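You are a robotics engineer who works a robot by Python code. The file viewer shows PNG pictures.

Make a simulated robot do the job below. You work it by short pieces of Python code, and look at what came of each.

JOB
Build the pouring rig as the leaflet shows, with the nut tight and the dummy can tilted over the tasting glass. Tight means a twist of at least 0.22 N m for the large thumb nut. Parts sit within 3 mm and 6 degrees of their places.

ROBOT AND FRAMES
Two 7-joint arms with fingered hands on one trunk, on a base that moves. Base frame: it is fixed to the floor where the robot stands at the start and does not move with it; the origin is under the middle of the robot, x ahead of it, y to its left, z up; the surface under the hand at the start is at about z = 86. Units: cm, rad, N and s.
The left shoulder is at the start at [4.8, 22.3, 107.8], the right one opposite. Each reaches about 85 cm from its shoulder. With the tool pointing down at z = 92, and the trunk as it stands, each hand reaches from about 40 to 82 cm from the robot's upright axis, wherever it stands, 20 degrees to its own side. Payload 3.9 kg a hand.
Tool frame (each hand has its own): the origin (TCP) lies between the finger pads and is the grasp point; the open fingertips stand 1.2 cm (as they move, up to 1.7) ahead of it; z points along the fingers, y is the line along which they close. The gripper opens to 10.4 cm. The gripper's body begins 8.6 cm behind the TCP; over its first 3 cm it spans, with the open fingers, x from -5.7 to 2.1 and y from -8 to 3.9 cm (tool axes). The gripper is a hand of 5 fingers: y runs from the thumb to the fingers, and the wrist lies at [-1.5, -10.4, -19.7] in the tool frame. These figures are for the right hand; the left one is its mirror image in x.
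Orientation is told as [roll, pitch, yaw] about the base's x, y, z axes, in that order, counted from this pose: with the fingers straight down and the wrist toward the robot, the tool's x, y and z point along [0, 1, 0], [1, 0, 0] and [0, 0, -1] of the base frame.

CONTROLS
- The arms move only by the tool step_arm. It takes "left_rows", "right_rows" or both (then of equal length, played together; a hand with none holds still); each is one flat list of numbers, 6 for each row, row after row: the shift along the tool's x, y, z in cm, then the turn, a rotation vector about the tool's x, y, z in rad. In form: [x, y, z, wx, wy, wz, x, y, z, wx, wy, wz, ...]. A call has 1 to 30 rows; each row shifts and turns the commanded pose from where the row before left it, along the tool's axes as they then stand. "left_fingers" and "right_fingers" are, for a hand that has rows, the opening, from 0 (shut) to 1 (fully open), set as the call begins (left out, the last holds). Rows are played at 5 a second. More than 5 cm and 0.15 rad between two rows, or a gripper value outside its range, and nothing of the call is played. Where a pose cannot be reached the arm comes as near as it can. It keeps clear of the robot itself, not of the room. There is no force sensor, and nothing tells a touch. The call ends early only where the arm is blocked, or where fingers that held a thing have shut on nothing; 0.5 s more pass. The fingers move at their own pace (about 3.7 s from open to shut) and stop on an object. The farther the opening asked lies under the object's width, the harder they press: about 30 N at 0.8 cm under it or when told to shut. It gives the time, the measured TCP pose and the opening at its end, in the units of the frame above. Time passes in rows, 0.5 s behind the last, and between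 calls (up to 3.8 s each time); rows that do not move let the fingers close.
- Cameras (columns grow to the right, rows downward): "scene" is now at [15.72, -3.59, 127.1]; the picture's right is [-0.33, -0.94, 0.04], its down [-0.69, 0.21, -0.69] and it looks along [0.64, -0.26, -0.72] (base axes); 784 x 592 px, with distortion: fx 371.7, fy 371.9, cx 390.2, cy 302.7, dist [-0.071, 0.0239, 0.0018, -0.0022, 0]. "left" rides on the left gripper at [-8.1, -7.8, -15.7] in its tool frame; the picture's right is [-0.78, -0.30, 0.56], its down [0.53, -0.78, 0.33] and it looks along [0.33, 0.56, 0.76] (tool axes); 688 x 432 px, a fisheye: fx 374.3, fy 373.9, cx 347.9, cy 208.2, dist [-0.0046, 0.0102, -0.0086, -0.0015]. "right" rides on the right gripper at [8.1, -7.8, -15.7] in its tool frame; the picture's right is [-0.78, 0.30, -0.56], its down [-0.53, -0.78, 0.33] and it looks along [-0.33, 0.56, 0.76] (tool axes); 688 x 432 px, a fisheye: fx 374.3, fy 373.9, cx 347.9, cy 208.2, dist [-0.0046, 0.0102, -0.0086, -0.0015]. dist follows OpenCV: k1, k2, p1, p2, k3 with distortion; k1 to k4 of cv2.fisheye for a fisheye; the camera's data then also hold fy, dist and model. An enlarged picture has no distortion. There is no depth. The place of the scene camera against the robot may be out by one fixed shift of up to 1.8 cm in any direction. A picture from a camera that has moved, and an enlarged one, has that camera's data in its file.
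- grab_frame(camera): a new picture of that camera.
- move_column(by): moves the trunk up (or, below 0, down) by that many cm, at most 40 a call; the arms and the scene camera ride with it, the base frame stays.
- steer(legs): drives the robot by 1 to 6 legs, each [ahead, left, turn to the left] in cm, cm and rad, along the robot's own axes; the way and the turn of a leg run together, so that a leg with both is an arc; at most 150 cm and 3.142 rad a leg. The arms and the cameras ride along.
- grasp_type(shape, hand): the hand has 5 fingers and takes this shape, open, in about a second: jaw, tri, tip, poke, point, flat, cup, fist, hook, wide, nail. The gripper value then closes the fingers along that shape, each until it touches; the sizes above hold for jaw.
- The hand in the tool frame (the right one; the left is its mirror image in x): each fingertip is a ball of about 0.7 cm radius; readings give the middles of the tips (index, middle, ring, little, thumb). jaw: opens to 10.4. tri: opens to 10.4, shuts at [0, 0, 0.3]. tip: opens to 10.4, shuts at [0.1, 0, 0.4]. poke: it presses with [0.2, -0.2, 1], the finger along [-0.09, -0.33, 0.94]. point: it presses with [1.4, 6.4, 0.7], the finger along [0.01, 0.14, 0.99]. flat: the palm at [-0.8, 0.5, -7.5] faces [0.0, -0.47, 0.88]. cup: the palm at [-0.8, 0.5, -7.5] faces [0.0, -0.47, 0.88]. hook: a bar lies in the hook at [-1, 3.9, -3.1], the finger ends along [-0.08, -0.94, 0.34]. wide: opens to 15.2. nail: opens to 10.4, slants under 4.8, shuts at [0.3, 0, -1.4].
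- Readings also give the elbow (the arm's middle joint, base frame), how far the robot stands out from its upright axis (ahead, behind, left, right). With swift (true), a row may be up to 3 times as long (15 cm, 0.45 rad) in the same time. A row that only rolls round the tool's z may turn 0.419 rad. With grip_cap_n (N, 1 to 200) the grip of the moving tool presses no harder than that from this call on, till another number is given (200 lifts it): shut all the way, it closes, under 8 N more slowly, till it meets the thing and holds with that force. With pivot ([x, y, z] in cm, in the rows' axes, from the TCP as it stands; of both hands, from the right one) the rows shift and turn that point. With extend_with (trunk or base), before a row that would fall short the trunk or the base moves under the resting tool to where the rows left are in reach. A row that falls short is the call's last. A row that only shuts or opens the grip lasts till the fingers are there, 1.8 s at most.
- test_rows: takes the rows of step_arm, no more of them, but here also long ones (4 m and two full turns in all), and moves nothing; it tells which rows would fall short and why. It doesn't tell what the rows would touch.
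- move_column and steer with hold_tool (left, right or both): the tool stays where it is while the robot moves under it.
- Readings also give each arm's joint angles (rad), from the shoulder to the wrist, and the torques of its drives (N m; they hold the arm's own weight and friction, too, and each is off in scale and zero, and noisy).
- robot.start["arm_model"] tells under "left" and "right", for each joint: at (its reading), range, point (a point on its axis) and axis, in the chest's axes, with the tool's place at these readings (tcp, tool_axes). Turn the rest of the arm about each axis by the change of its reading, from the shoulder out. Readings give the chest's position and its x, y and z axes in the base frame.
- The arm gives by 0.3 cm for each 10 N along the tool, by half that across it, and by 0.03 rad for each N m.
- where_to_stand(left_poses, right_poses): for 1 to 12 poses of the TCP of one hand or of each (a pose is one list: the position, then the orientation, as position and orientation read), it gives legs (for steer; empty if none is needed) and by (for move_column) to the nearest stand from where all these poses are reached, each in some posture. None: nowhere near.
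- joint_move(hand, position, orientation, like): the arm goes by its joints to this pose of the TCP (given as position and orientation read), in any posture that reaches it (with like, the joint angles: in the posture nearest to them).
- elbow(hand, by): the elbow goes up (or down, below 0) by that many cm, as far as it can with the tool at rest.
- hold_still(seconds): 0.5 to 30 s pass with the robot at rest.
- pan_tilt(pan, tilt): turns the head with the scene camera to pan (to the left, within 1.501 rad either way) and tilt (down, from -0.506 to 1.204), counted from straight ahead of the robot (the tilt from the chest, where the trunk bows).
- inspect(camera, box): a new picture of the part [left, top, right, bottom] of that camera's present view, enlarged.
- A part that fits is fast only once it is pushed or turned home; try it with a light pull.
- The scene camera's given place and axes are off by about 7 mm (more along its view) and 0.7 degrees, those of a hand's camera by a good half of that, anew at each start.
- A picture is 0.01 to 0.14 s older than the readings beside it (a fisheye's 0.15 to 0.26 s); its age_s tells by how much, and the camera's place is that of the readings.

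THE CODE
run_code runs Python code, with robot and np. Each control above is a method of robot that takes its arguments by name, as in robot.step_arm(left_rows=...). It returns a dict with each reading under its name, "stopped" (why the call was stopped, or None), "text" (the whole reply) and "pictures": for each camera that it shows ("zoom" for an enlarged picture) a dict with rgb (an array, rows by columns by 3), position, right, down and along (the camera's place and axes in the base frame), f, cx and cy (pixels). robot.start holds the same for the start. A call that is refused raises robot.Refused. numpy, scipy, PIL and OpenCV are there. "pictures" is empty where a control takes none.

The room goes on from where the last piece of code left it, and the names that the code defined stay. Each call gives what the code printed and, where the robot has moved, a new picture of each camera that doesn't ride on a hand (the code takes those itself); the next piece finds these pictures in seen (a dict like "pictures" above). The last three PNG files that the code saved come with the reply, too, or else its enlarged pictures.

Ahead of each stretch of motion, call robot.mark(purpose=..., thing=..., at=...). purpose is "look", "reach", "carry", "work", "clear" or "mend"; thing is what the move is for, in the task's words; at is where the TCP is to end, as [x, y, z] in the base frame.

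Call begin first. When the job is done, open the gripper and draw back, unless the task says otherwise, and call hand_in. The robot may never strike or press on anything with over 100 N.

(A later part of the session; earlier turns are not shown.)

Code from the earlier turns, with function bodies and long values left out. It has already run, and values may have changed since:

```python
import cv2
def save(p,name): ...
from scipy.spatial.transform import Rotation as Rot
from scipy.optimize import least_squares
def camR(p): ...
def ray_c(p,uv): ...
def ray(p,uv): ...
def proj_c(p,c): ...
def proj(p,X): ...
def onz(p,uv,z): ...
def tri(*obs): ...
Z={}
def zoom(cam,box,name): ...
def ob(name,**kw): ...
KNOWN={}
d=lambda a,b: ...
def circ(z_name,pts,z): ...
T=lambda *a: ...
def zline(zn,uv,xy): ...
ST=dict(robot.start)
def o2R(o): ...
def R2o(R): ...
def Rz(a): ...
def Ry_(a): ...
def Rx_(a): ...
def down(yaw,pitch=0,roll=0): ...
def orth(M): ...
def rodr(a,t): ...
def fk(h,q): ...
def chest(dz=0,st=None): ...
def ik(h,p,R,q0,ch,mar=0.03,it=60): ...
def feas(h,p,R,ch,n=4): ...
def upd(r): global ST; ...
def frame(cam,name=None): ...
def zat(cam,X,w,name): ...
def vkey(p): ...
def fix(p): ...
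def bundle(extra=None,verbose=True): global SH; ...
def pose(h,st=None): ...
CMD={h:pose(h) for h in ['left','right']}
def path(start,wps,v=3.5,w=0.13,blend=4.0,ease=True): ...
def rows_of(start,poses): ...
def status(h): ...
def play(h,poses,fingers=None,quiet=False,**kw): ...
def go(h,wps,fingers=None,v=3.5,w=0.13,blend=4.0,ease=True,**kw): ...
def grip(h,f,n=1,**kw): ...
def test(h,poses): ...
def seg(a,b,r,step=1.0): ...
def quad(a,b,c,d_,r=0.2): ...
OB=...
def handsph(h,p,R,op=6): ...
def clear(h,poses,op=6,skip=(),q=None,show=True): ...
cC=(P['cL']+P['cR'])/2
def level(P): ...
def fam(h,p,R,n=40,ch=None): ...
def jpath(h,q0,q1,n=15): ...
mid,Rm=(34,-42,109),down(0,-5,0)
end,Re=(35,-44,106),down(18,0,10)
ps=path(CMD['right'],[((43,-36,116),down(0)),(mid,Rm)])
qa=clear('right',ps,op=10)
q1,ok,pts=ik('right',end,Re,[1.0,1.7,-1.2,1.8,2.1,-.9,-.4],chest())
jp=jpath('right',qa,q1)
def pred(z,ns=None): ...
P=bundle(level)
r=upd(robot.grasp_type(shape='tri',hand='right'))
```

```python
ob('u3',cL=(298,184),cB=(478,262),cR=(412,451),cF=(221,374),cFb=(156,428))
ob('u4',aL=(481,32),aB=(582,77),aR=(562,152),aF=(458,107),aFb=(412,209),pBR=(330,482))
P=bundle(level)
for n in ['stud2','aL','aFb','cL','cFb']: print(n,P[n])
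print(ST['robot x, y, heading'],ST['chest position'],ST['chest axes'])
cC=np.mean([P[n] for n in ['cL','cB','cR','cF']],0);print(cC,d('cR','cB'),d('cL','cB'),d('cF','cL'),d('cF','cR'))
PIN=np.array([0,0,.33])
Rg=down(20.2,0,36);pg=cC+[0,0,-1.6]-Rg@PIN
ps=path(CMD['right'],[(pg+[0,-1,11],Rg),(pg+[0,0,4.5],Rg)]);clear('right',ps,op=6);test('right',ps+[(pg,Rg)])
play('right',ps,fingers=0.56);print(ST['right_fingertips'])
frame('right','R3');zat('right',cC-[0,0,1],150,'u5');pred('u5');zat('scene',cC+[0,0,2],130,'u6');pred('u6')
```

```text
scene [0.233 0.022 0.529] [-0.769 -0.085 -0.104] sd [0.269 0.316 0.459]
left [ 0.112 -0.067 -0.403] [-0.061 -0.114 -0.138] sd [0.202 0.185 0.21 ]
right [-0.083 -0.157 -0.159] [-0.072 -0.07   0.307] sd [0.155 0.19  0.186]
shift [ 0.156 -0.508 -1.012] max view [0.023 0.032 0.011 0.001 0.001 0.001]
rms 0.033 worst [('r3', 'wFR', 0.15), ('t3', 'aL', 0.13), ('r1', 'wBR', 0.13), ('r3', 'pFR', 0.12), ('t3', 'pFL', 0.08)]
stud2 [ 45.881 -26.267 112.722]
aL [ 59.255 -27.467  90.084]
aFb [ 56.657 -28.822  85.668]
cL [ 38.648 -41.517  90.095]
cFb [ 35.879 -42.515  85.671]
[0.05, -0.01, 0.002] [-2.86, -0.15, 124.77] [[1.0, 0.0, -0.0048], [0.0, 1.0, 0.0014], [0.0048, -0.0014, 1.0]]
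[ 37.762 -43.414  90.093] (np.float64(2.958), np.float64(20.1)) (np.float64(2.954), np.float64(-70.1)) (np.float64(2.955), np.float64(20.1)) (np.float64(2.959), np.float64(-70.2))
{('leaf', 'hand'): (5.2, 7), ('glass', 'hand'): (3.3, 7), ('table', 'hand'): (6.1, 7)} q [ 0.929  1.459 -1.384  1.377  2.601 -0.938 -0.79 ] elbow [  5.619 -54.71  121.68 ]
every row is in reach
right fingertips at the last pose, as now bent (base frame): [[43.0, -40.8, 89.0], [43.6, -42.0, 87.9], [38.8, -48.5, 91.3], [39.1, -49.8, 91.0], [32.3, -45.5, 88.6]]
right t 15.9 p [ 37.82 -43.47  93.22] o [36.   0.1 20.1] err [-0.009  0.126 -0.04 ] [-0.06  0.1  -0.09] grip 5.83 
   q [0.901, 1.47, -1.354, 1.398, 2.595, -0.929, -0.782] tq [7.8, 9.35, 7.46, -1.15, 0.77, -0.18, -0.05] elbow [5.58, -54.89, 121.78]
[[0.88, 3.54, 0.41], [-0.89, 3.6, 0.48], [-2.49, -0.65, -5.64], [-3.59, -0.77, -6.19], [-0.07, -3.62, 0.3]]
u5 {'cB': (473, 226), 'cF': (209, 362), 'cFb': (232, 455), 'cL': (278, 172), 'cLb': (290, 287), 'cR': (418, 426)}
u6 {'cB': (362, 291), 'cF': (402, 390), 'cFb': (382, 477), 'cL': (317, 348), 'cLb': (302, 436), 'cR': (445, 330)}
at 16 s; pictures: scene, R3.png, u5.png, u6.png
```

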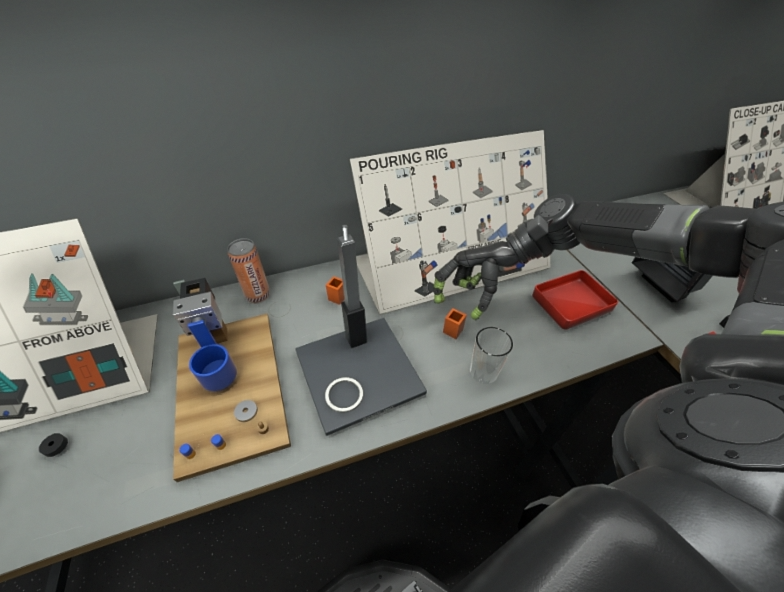

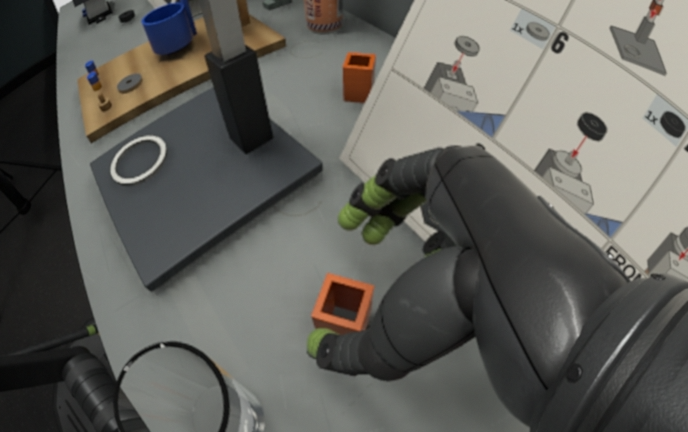

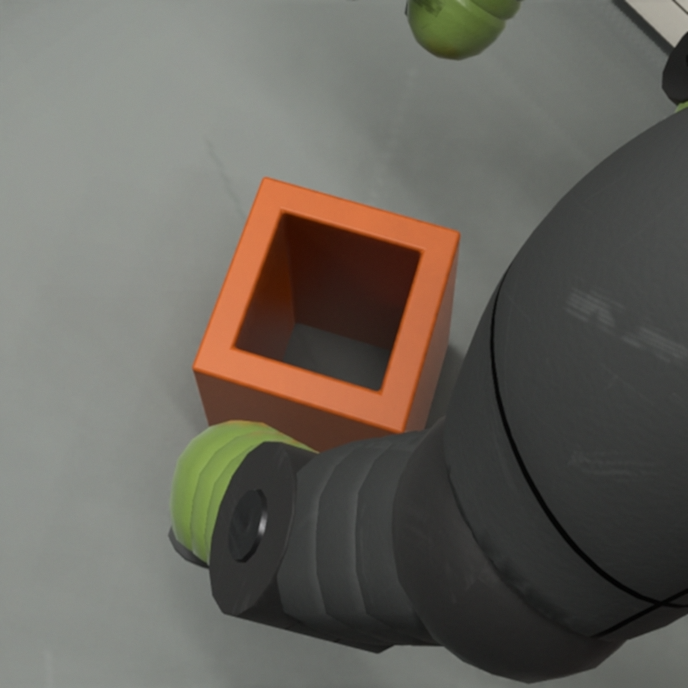

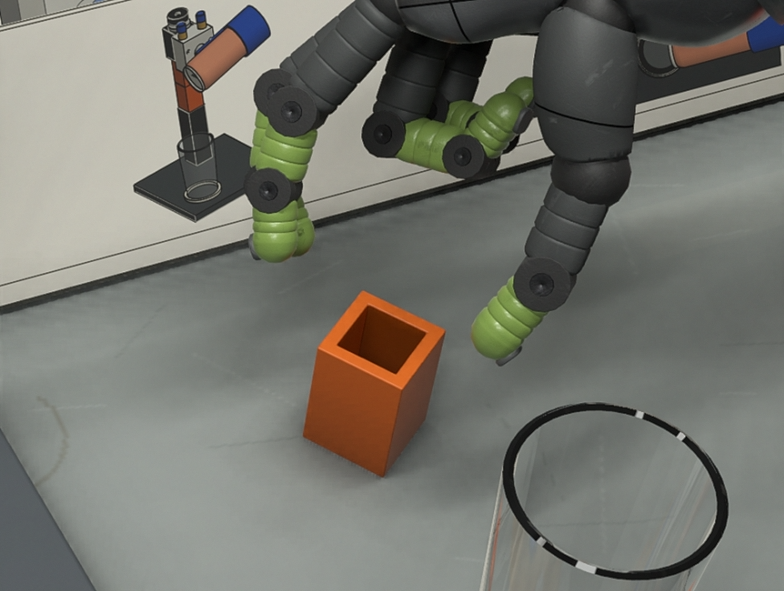

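```python
ob('u5',cL=(263,176),cB=(461,232),cR=(404,433),cF=(192,368))
ob('u6',cL=(318,348),cB=(363,291),cR=(446,330),cF=(402,390),cFb=(383,477),cLb=(303,436))
def tips(h='right'):
    p,R=pose(h);return np.array(ST[h+'_fingertips'])@R.T+p
def draw(z,lines=(),pts=(),circles=(),balls=(),name=None,col=(255,0,255)):
    p=fix(Z[z]);im=np.ascontiguousarray(p['rgb'].copy())
    def pl(X):
        uv=(proj(p,X)*16).astype(np.int32);cv2.polylines(im,[uv],False,col,1,cv2.LINE_AA,4)
    for L in lines: pl(np.vstack([np.linspace(a,b,8) for a,b in zip(L[:-1],L[1:])]))
    for c,r,n in circles:
        n=np.array(n,float);a=np.cross(n,[1,.1,0]);a/=np.linalg.norm(a);b=np.cross(n,a);t=np.linspace(0,2*np.pi,50)[:,None];pl(np.array(c)+r*(np.cos(t)*a+np.sin(t)*b))
    for c,r in balls:
        n=c-p['position'];n/=np.linalg.norm(n);a=np.cross(n,[0,0,1]);a/=np.linalg.norm(a);b=np.cross(n,a);t=np.linspace(0,2*np.pi,50)[:,None];pl(np.array(c)+r*(np.cos(t)*a+np.sin(t)*b))
    for X in pts:
        u,v=proj(p,X)[0];cv2.drawMarker(im,(int(round(u)),int(round(v))),col,cv2.MARKER_CROSS,9,1)
    save(im,(name or z)+'.png')
tp=tips();zat('right',(tp[0]+tp[1])/2,110,'u7');draw('u7',balls=[(t,.7) for t in tp[:2]]);print(proj(fix(Z['u7']),tp[:2]))
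draw('u6',balls=[(t,.7) for t in tp[[0,1,4]]],name='o');print(proj(fix(Z['u6']),tp))
zat('right',[55,-30,87],130,'u8');pred('u8')
```

```text
[[268.228 291.794]
 [411.335 386.615]]
[[279.075 236.893]
 [295.874 233.863]
 [508.697 105.38 ]
 [528.137  89.668]
 [500.803 329.485]]
u8 {'aB': (511, 102), 'aF': (344, 173), 'aFb': (349, 354), 'aL': (369, 91), 'aLb': (371, 272), 'aR': (492, 185), 'pBR': (248, 657), 'wBR': (43, 0)}
at 16 s; pictures: u7.png, o.png, u8.png
```

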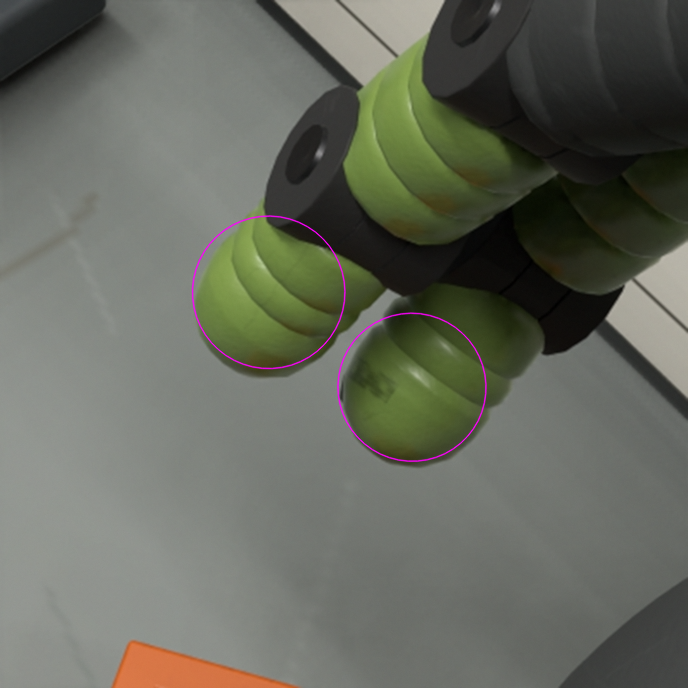

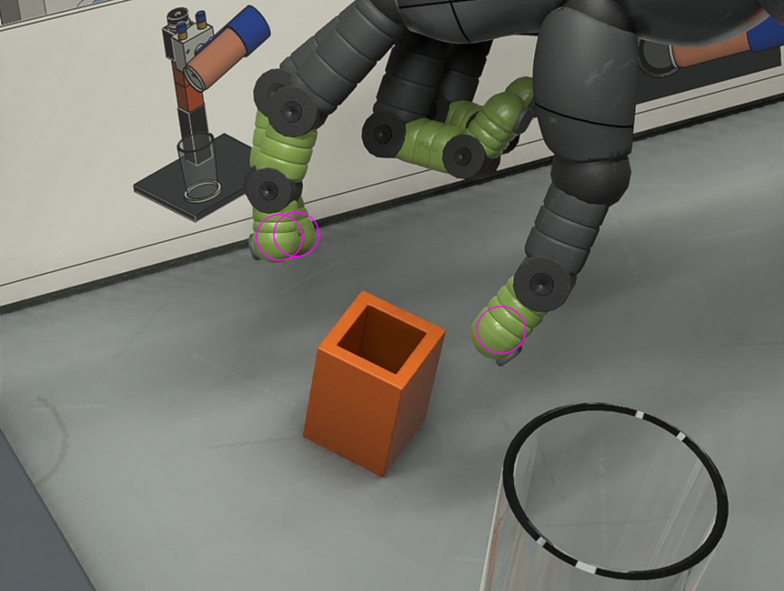

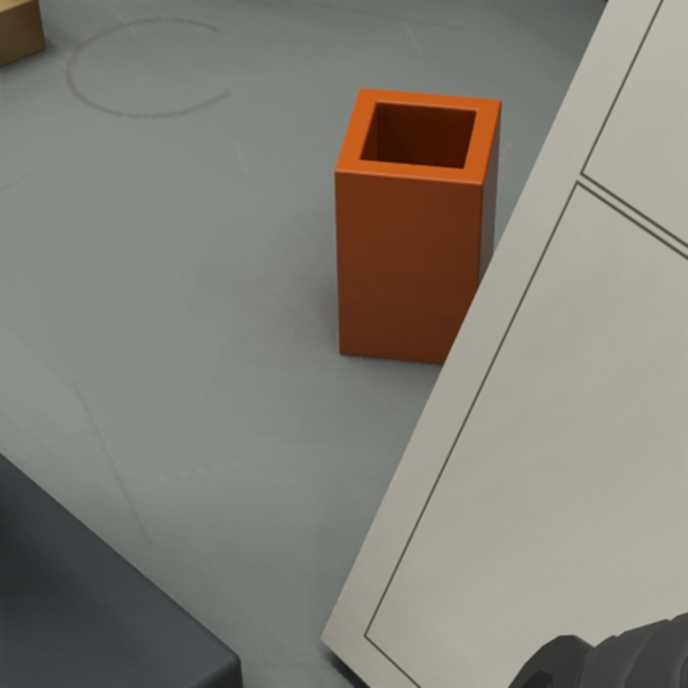

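```python
ob('u8',aL=(359,89),aB=(502,100),aR=(483,184),aF=(335,171),aFb=(340,354),pBR=(239,656))
KNOWN['k0']=(tp[0],0.07);KNOWN['k1']=(tp[1],0.07);KNOWN['k2']=(tp[4],0.07)
ob('u7',k0=(269,300),k1=(415,391));ob('u6',k0=(275,240),k2=(496,335))
P=bundle(level)
for n in ['stud2','aL','aFb','cL','cFb']: print(n,P[n])
cC=np.mean([P[n] for n in ['cL','cB','cR','cF']],0);print(cC)
def sync(h): CMD[h]=pose(h)
sync('right')
pg=cC+[0,0,-1.6]-Rg@PIN
go('right',[(pg,Rg)],fingers=0.42,v=2.5)
grip('right',0.0,3,grip_cap_n=12);print(ST['right_fingertips'])
zat('right',cC-[0,0,1],170,'v1');pred('v1');zat('scene',cC+[0,0,0],110,'v2');pred('v2')
```

```text
scene [0.147 0.06  0.395] [-0.816  0.034 -0.121] sd [0.251 0.31  0.437]
left [ 0.143 -0.053 -0.577] [-0.068 -0.009 -0.092] sd [0.174 0.153 0.15 ]
right [-0.019 -0.204 -0.362] [-0.164 -0.111  0.284] sd [0.078 0.072 0.103]
shift [ 0.203 -0.608 -0.877] max view [0.029 0.061 0.071 0.001 0.001 0.001]
rms 0.032 worst [('r1', 'wBR', 0.13), ('r3', 'wFR', 0.13), ('t3', 'aL', 0.13), ('r3', 'pFR', 0.11), ('t3', 'pFL', 0.08)]
stud2 [ 45.737 -26.263 112.938]
aL [ 58.98  -27.472  90.388]
aFb [ 56.39  -28.832  85.979]
cL [ 38.45  -41.486  90.401]
cFb [ 35.685 -42.486  85.992]
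[ 37.568 -43.382  90.398]
right t 17.1 p [ 37.65 -43.65  89.15] o [36.2  0.2 20.1] err [ 0.015 -0.086  0.085] [ 0.09  0.21 -0.09] grip 4.44 
   q [0.824, 1.405, -1.363, 1.314, 2.658, -0.906, -0.894] tq [8.29, 9.93, 6.91, -0.46, 0.65, -0.11, -0.03] elbow [7.23, -54.61, 120.21]
right t 19.1 p [ 37.65 -43.66  89.16] o [36.2  0.2 20.1] err [ 0.015 -0.096  0.095] [ 0.07  0.27 -0.09] grip 2.6 
   q [0.824, 1.405, -1.363, 1.314, 2.658, -0.906, -0.892] tq [8.49, 9.8, 6.99, -0.71, 0.7, -0.21, -0.03] elbow [7.23, -54.61, 120.21]
[[0.84, 2.01, 0.4], [-0.9, 1.97, 0.43], [-2.52, -0.69, -6.17], [-3.61, -0.82, -6.82], [-0.05, -2.02, 0.27]]
v1 {'cB': (483, 224), 'cF': (197, 360), 'cFb': (230, 478), 'cL': (275, 169), 'cLb': (293, 310), 'cR': (422, 426), 'k2': (235, 472)}
v2 {'cB': (365, 236), 'cF': (412, 353), 'cFb': (389, 457), 'cL': (312, 304), 'cLb': (294, 408), 'cR': (463, 283), 'k0': (261, 174), 'k1': (281, 168), 'k2': (523, 287)}
at 19 s; pictures: scene, v1.png, v2.png
```

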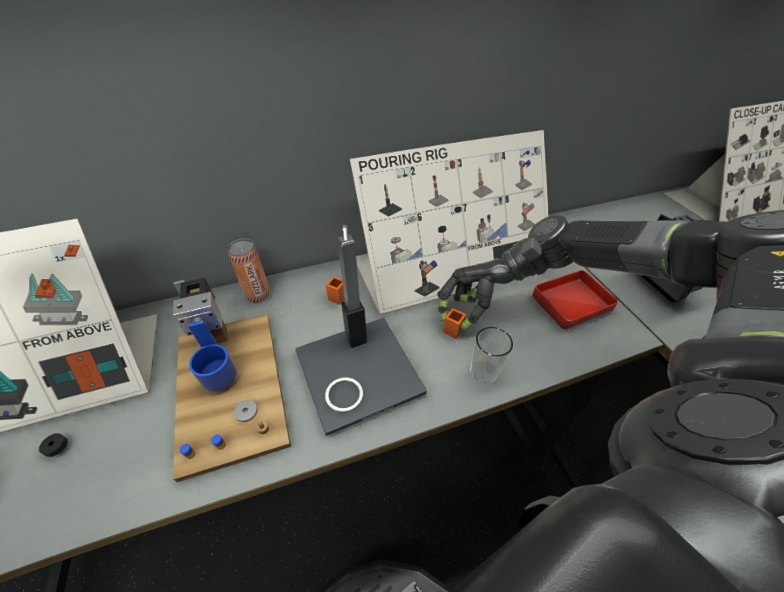

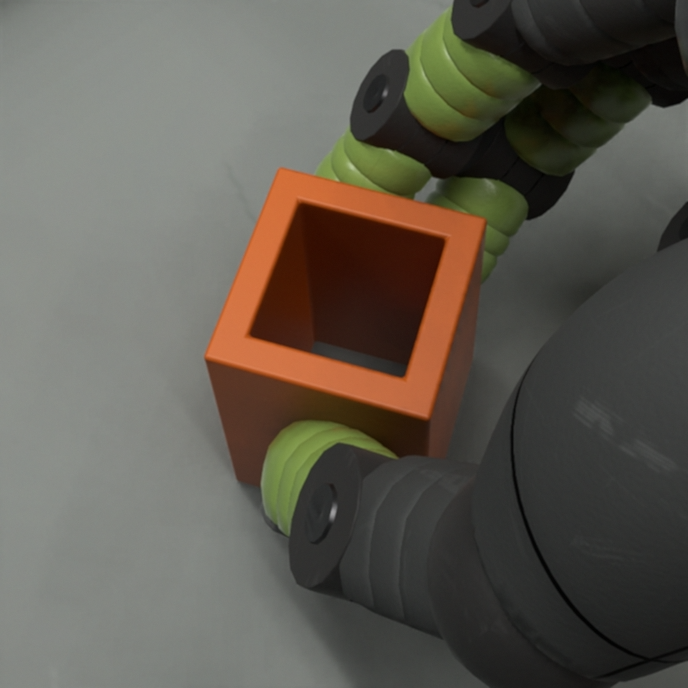

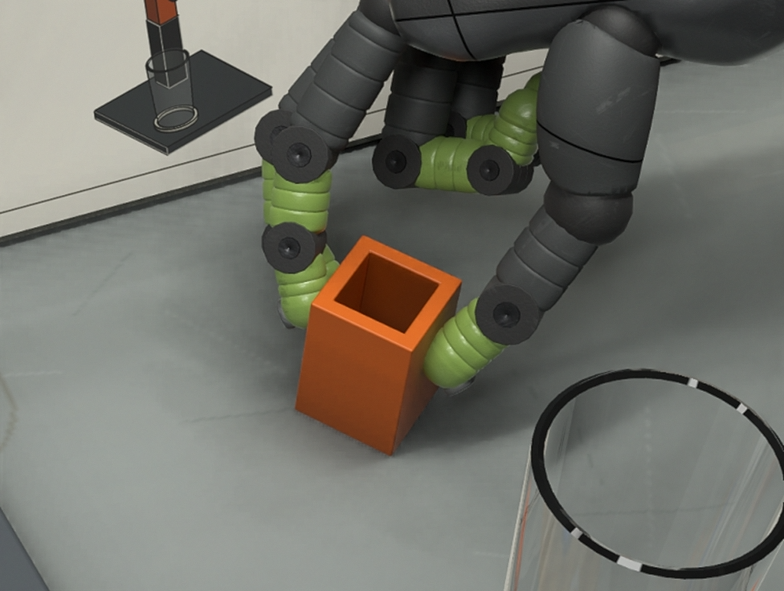

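```python
def fitpose(obs,p0,R0_,prior=None):
    def res(x):
        R=Rot.from_rotvec(x[3:]).as_matrix()@R0_;r=[]
        for z,m,uv in obs:
            r+=list(proj(fix(Z[z]),x[:3]+R@np.array(m))[0]-uv)
        if prior: r+=list(x[3:]/np.array(prior))
        return np.array(r)
    s=least_squares(res,np.r_[p0,0,0,0]);R=Rot.from_rotvec(s.x[3:]).as_matrix()@R0_
    print('fit',s.x[:3],'rpy',Rot.from_matrix(R).as_euler('xyz',degrees=True).round(2),'rms px',np.sqrt((s.fun**2).mean()).round(2))
    return s.x[:3],R
def intool(h,o):
    p,R=pose(h);return R.T@(o[0]-p),R.T@o[1]
def tool_for(rel,po,Ro):
    R=Ro@rel[1].T;return np.array(po)-R@rel[0],R
sw=d('cL','cB')[0]/2;sh_=P['cL'][2]-P['cLb'][2];print(sw,sh_)
# sleeve frame: origin bottom centre
M=dict(L=(sw,sw,sh_),B=(sw,-sw,sh_),R=(-sw,-sw,sh_),F=(-sw,sw,sh_),Lb=(sw,sw,0),Fb=(-sw,sw,0),Rb=(-sw,-sw,0),Bb=(sw,-sw,0))
def oo(z,M,**k): return [(z,M[n],uv) for n,uv in k.items()]
o=fitpose(oo('v1',M,L=(280,168),B=(487,219),R=(430,419),F=(205,357))+oo('v2',M,L=(312,303),B=(364,236),R=(462,281),F=(412,351),Fb=(391,456),Lb=(295,409)),cC-[0,0,sh_],Rz(20))
rel=intool('right',o);print(rel[0])
post=(P['tFR']+P['tBL']+P['uFR']+P['uBL'])/4;post[2]=P['tFL'][2];print('post',post,P['stud2'],d('uFL','uBL'),d('uFR','uFL'),d('pFL','pBL'),d('pFR','pFL'))
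YP=-10.7
# obstacles to the refined scale
for n in OB: OB[n][:,:3]=np.array([45.74,-26.26,112.94])+0.975*(OB[n][:,:3]-[45.96,-26.63,112.24])
ph,Rh=tool_for(rel,post+[0,0,.7],Rz(YP))
p0,R0_=CMD['right']
ps=path(CMD['right'],[(p0+[0,0,9],R0_),(ph+[-3,-8,4.5],Rh),(ph+[0,0,4.5],Rh),(ph+[0,0,2.4],Rh)],blend=2.5)
clear('right',ps,op=3);test('right',ps)
robot.mark(purpose='carry',thing='first orange spacer sleeve',at=[float(x) for x in ph-[0,0,14.4]])
play('right',ps)
zat('right',post+[0,0,4],170,'v3');pred('v3');zat('scene',post+[0,0,3],110,'v4');pred('v4')
```

```text
1.4785 4.415902433674049
fit [ 37.59  -43.417  85.969] rpy [ 0.14  0.96 20.72] rms px 0.72
[-1.682  0.04   2.723]
post [ 45.732 -26.28  110.727] [ 45.737 -26.263 112.938] (np.float64(1.962), np.float64(-10.7)) (np.float64(1.968), np.float64(79.2)) (np.float64(17.717), np.float64(-10.9)) (np.float64(17.786), np.float64(79.4))
{('post', 'hand'): (2.8, 14), ('leaf', 'hand'): (3.9, 0), ('glass', 'hand'): (4.2, 1), ('table', 'hand'): (3.3, 0)} q [ 1.193  1.359 -0.896  2.076  1.429 -1.02   1.143] elbow [  9.376 -54.081 122.804]
every row is in reach
right fingertips at the last pose, as now bent (base frame): [[47.7, -26.1, 117.3], [47.5, -27.5, 116.3], [43.7, -32.1, 120.6], [43.4, -33.3, 120.5], [43.7, -26.1, 116.8]]
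right t 22.5 p [ 45.65 -26.82 117.36] o [ 36.2  -1.  -11.3] err [ 0.045 -0.319  0.342] [ 0.08 -0.27  0.02] grip 2.46 
   q [1.178, 1.361, -0.859, 2.073, 1.443, -1.033, 1.131] tq [9.89, 4.22, 7.8, -1.45, -0.26, 0.99, -0.04] elbow [9.42, -53.9, 122.69]
v3 {'aB': (521, 218), 'aF': (479, 319), 'aFb': (473, 367), 'aL': (445, 247), 'aLb': (442, 298), 'aR': (556, 289), 'pBL': (95, 481), 'pBR': (606, 640), 'stud': (351, 362), 'stud2': (351, 360), 'tBL': (327, 356), 'tFL': (301, 436), 'tFR': (384, 462), 'uBL': (322, 349), 'uFL': (287, 449), 'uFR': (393, 481), 'wBR': (135, 195)}
v4 {'stud': (397, 334), 'stud2': (397, 331), 'tBL': (357, 412), 'tFL': (383, 456), 'tFR': (457, 436), 'uBL': (345, 422), 'uFL': (378, 476), 'uFR': (472, 450)}
at 22 s; pictures: scene, v3.png, v4.png
```

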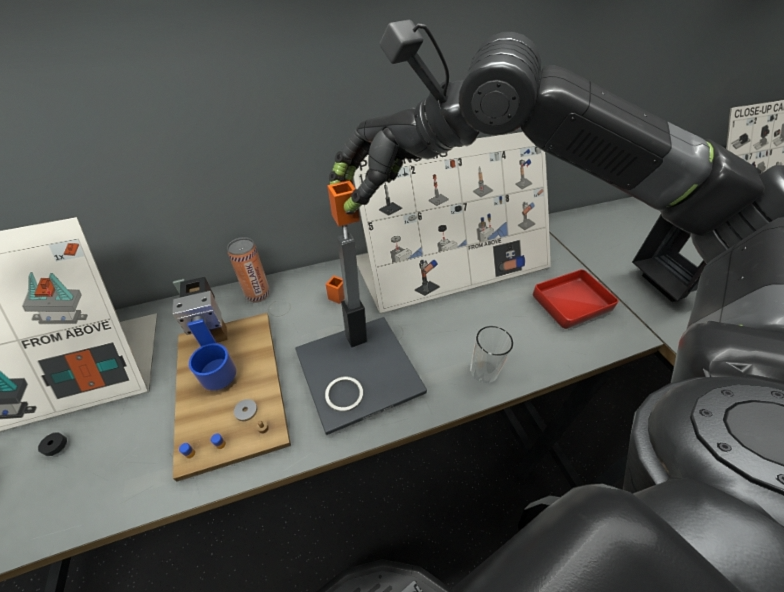

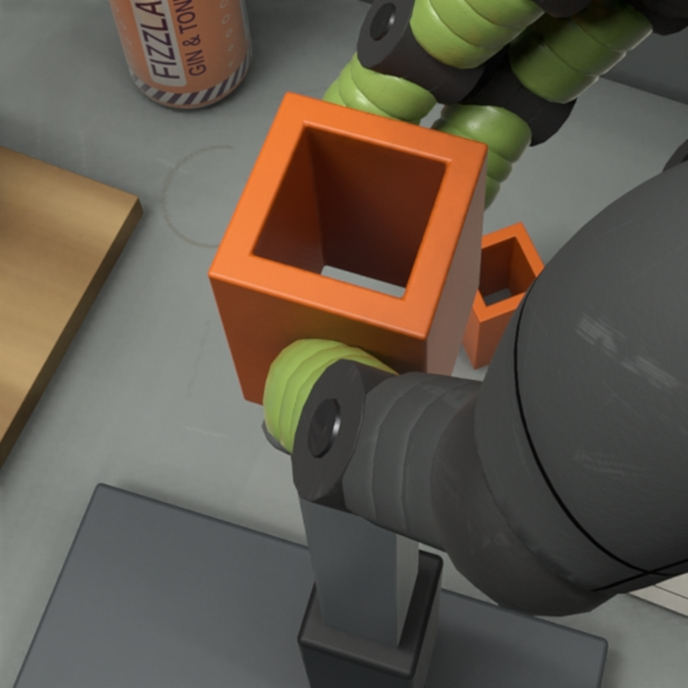

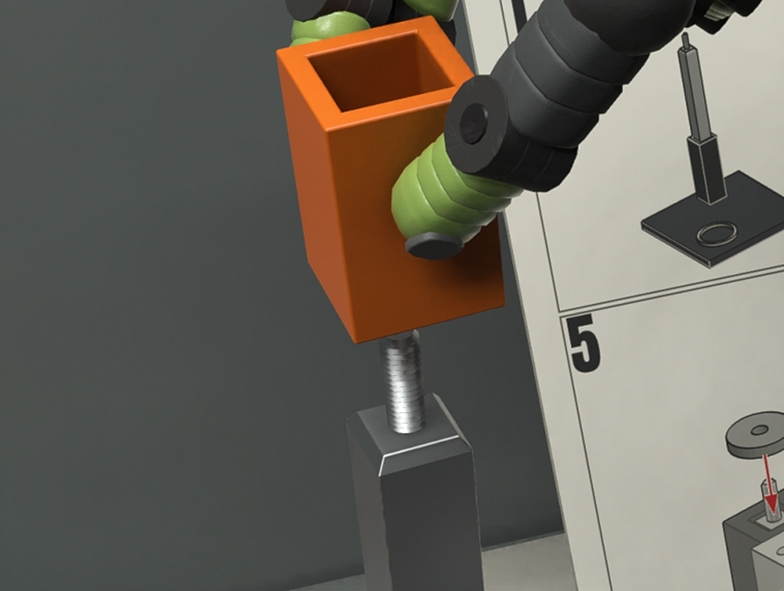

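```python
ob('v3',pBL=(99,484),pBR=(607,641),wBR=(138,197),aB=(521,222),aF=(480,320))
ob('v4',tFL=(384,456),tFR=(458,436),tBL=(358,412),uFL=(379,476),uFR=(473,450))
P=bundle(level)
def getpost():
    post=(P['tFR']+P['tBL']+P['uFR']+P['uBL'])/4;post[2]=P['tFL'][2];print('post',post,P['stud2']);return post
post=getpost()
print('expected',pose('right')[0]+pose('right')[1]@rel[0])
o=fitpose(oo('v3',M,L=(287,92),B=(488,144),R=(427,337),F=(209,274))+oo('v4',M,L=(276,49),B=(431,15),F=(327,131),Fb=(355,343),Lb=(308,260),Rb=(504,305)),post+[0,0,3],Rz(YP))
rel=intool('right',o);print(rel[0])
```

```text
scene [0.13  0.082 0.378] [-0.813  0.038 -0.145] sd [0.244 0.308 0.433]
left [ 0.18  -0.03  -0.544] [-0.066  0.016 -0.109] sd [0.167 0.148 0.148]
right [-0.027 -0.205 -0.336] [-0.162 -0.135  0.272] sd [0.076 0.068 0.087]
shift [ 0.236 -0.649 -0.926] max view [0.031 0.058 0.071 0.001 0.001 0.001]
rms 0.032 worst [('r1', 'wBR', 0.13), ('t3', 'aL', 0.13), ('r3', 'wFR', 0.11), ('r3', 'pFR', 0.11), ('t3', 'pFL', 0.09)]
post [ 45.733 -26.285 110.691] [ 45.74  -26.268 112.901]
expected [ 45.791 -26.595 114.17 ]
fit [ 45.688 -26.502 113.973] rpy [ -1.31   0.66 -11.93] rms px 1.67
[-1.74  -0.082  2.923]
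at 22 s; pictures: none, as the robot has not moved
```

```python
sync('right')
go('right',[tool_for(rel,post+[0,0,.35],Rz(YP))],v=1.5)
def box_lines(o,hx,hy,z0,z1):
    c=[(hx,hy),(hx,-hy),(-hx,-hy),(-hx,hy),(hx,hy)];W=lambda x,y,z:o[0]+o[1]@np.array([x,y,z])
    return [[W(x,y,z) for x,y in c] for z in(z0,z1)]+[[W(x,y,z0),W(x,y,z1)] for x,y in c[:4]]
def held(h,rel):
    p,R=pose(h);return p+R@rel[0],R@rel[1]
o=held('right',rel);print(o[0])
zat('right',post+[0,0,2],170,'v5');zat('scene',post+[0,0,2],110,'v6')
for z in['v5','v6']: draw(z,lines=box_lines(o,sw,sw,0,sh_)+box_lines((post,Rz(YP)),.98,.98,-14,-.3))
```

```text
right t 23.7 p [ 45.55 -26.57 114.18] o [ 37.4  -1.2 -10.1] err [-0.099  0.103 -0.24 ] [-0.02  0.45 -0.05] grip 2.46 
   q [1.091, 1.398, -0.892, 2.093, 1.419, -0.901, 1.114] tq [9.29, 5.4, 8.35, -0.72, -0.09, 1.02, -0.04] elbow [8.03, -54.53, 122.22]
[ 45.608 -26.184 110.8  ]
at 24 s; pictures: scene, v5.png, v6.png
```

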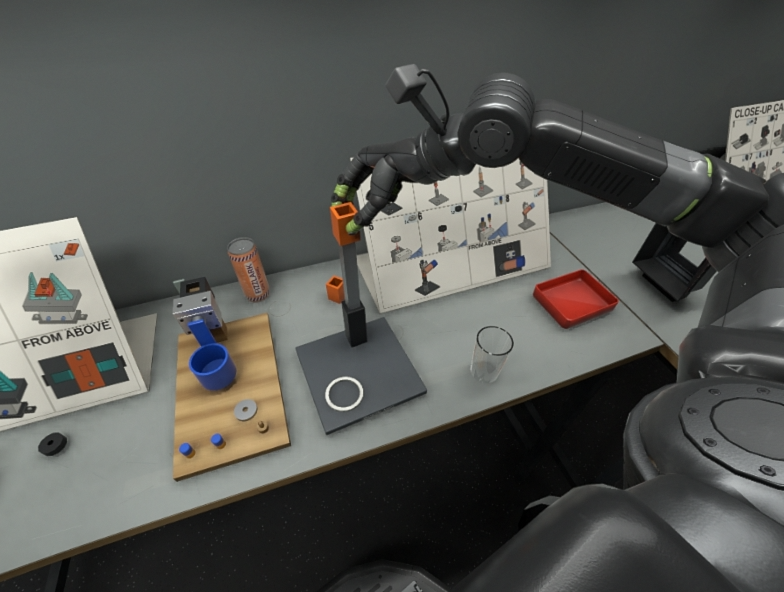

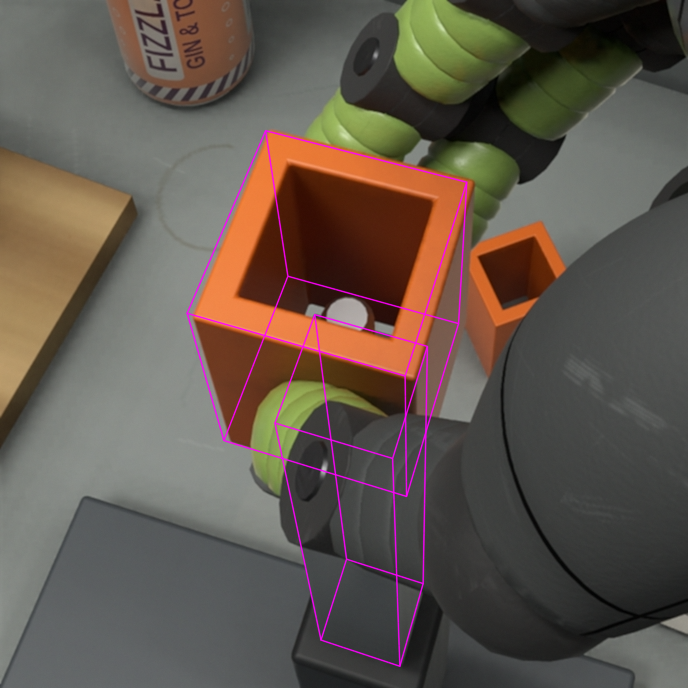

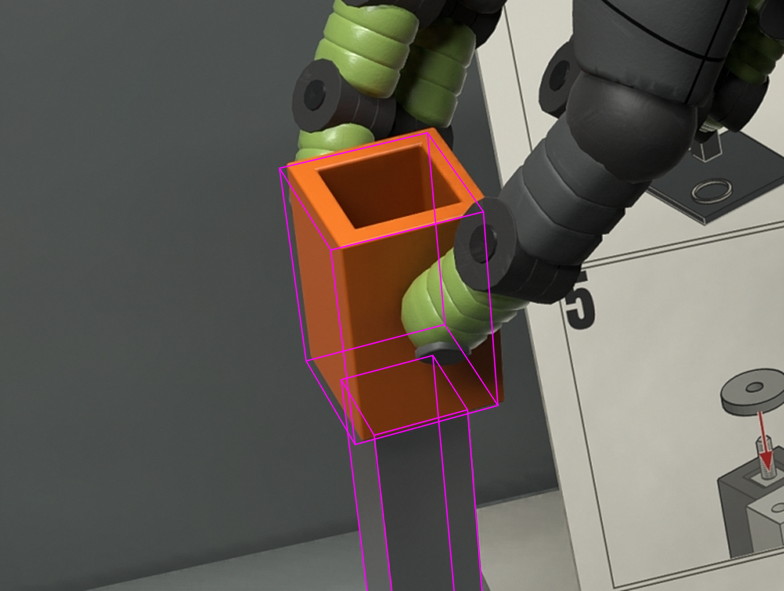

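```python
def rel_go(h,dp,**kw): return go(h,[(CMD[h][0]+np.array(dp,float),CMD[h][1])],**kw)
print('collar top',zline('s5',(620,467),P['uFL'][:2]),zline('u2',(160,185),P['uFR'][:2]),zline('u4',(107,83),P['uFR'][:2]))
rel_go('right',[0.05,0,-3],v=0.8)
o=held('right',rel);print(o[0],ST['right_fingertips'])
zat('right',o[0]+[0,0,2],170,'v5');zat('scene',o[0]+[0,0,4],130,'v6')
for z in['v5','v6']: draw(z,lines=box_lines(o,sw,sw,0,sh_))
```

```text
collar top (np.float64(96.899), np.float64(0.062)) (np.float64(96.987), np.float64(0.031)) (np.float64(96.95), np.float64(0.01))
right t 25.2 p [ 45.65 -26.7  111.26] o [ 37.4  -1.2 -10.1] err [-0.049 -0.027 -0.16 ] [-0.02  0.45 -0.05] grip 2.46 
   q [1.026, 1.405, -0.925, 2.096, 1.36, -0.82, 1.121] tq [9.16, 6.22, 7.92, -0.87, -0.11, 1.02, -0.03] elbow [7.74, -54.23, 121.92]
[ 45.708 -26.314 107.88 ] [[0.84, 2.01, 0.4], [-0.9, 1.97, 0.43], [-2.55, -0.35, -6.47], [-3.75, -0.54, -7.03], [0.04, -1.93, 0.33]]
at 25 s; pictures: scene, v5.png, v6.png
```

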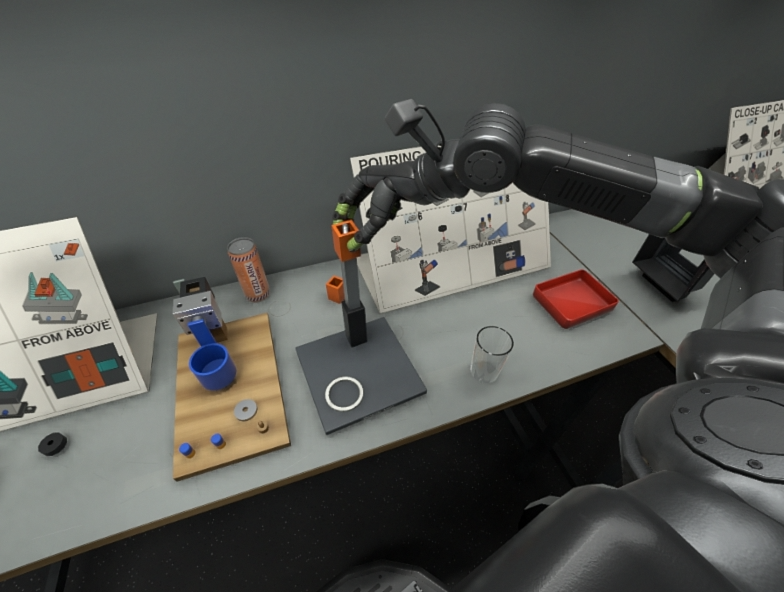

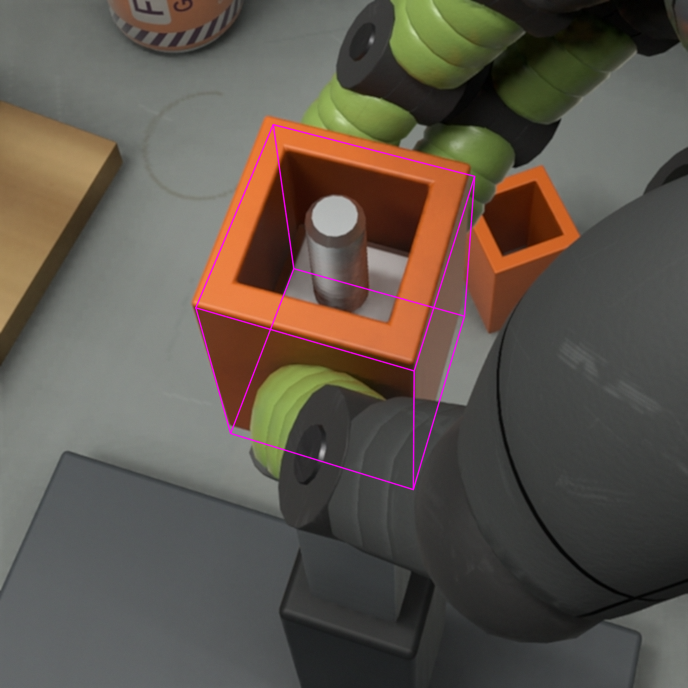

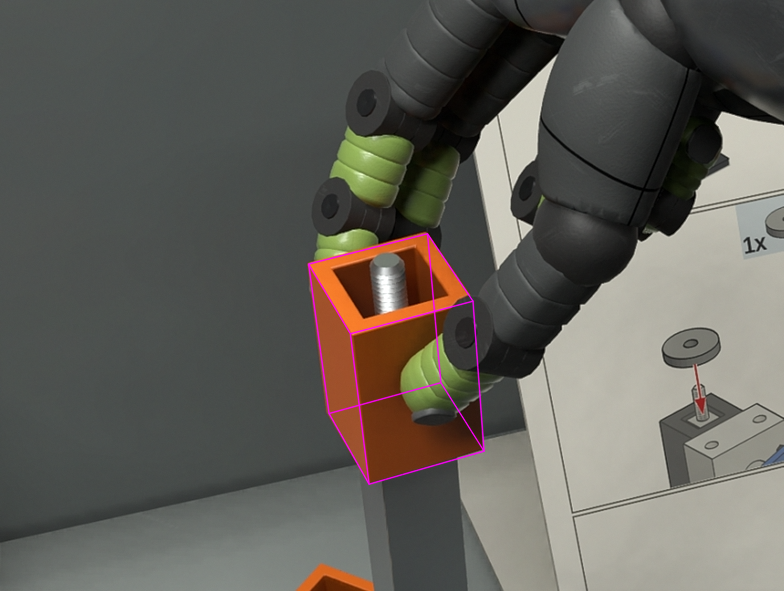

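```python
rel_go('right',[0.03,0,-(o[0][2]-97.05)],v=1.6)
print(held('right',rel)[0])
robot.mark(purpose='clear',thing='first orange spacer sleeve',at=[44,-32,106])
grip('right',0.48,1)
zat('scene',post+[0,0,-8],150,'v6')
cA=np.mean([P[n] for n in ['aL','aB','aR','aF']],0);print(cA,d('aL','aB'),d('aF','aR'),d('aF','aL'),d('aR','aB'))
for lean,pit in [(-15,0),(-20,0),(-25,0),(-20,8)]:
    Ra=down(-62.3,pit,lean);pa=cA+[0,0,-1.4]-Ra@PIN
    p0,R0_=CMD['right']
    ps=path(CMD['right'],[(p0+[-1,-4,4],R0_),((45,-31,118),down(-20,0,20)),((57,-26,118),down(-50,0,-5)),(pa+[0,0,18],Ra),(pa,Ra)])
    print(lean,pit);clear('right',ps[-8:],op=5,q=clear('right',ps[:-8],op=5))
test('right',ps)
```

```text
right t 27.4 p [ 45.65 -26.66 100.51] o [ 37.4  -1.3 -10.1] err [-0.079  0.013 -0.08 ] [ 0.02  0.39 -0.05] grip 2.56 
   q [0.803, 1.377, -1.035, 2.053, 1.098, -0.553, 1.197] tq [7.93, 7.87, 7.07, 1.23, -0.04, 0.71, -0.03] elbow [7.56, -53.89, 119.89]
[ 45.711 -26.271  97.13 ]
right t 29.2 p [ 45.62 -26.68 100.37] o [ 37.2  -1.1 -10.2] err [-0.109 -0.007 -0.22 ] [-0.13  0.53 -0.11] grip 4.93 
   q [0.801, 1.375, -1.035, 2.053, 1.096, -0.555, 1.199] tq [9.42, 7.71, 7.89, 0.79, -0.19, 0.84, -0.02] elbow [7.56, -53.89, 119.89]
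[ 58.34  -29.45   90.386] (np.float64(2.96), np.float64(-62.2)) (np.float64(2.95), np.float64(-62.3)) (np.float64(2.923), np.float64(27.5)) (np.float64(2.928), np.float64(27.3))
-15 0
{('post', 'hand'): (0.9, 0), ('leaf', 'hand'): (6.0, 13)} q [ 1.594  0.5   -1.388  1.228  0.86  -1.97   1.465] elbow [ 30.717 -36.322 125.578]
{('leaf', 'hand'): (1.0, 4), ('wall', 'hand'): (6.0, 4), ('can', 'hand'): (1.4, 7), ('table', 'hand'): (3.3, 7), ('post', 'arm'): (-3.0, 5)} q [ 1.268  0.379 -1.504  0.932  0.743 -1.662  1.601] elbow [ 30.804 -32.594 115.345]
-20 0
{('post', 'hand'): (0.9, 0), ('leaf', 'hand'): (6.1, 13), ('wall', 'hand'): (6.9, 13)} q [ 1.624  0.469 -1.445  1.17   0.893 -1.973  1.434] elbow [ 31.118 -35.356 126.372]
{('leaf', 'hand'): (1.4, 4), ('wall', 'hand'): (5.3, 7), ('can', 'hand'): (-0.1, 7), ('table', 'hand'): (3.3, 7), ('post', 'arm'): (-2.1, 6)} q [ 1.295  0.3   -1.565  0.789  0.791 -1.669  1.522] elbow [ 31.698 -30.1   115.844]
-25 0
{('post', 'hand'): (0.9, 0), ('leaf', 'hand'): (6.1, 13), ('wall', 'hand'): (6.6, 13)} q [ 1.648  0.434 -1.496  1.109  0.921 -1.977  1.398] elbow [ 31.511 -34.3   127.009]
{('leaf', 'hand'): (1.7, 4), ('wall', 'hand'): (4.5, 2), ('can', 'hand'): (-1.5, 7), ('head', 'hand'): (6.8, 7), ('table', 'hand'): (3.2, 7), ('post', 'arm'): (-0.8, 5)} q [ 1.309  0.201 -1.621  0.605  0.829 -1.664  1.422] elbow [ 32.383 -26.926 116.022]
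-20 8
{('post', 'hand'): (0.9, 0), ('leaf', 'hand'): (5.9, 13), ('wall', 'hand'): (6.4, 13)} q [ 1.608  0.468 -1.383  1.117  0.919 -1.97   1.375] elbow [ 31.136 -35.357 126.017]
{('leaf', 'hand'): (0.9, 3), ('wall', 'hand'): (4.0, 7), ('can', 'hand'): (0.8, 7), ('table', 'hand'): (2.8, 7), ('post', 'arm'): (-3.4, 7)} q [ 1.292  0.302 -1.477  0.707  0.851 -1.64   1.395] elbow [ 31.705 -30.166 115.925]
every row is in reach
right fingertips at the last pose, as now bent (base frame): [[60.4, -31.7, 87.9], [58.9, -32.5, 88.5], [58.1, -29.7, 95.1], [57.3, -30.0, 96.2], [56.7, -26.4, 89.2]]
at 29 s; pictures: scene, v6.png
```

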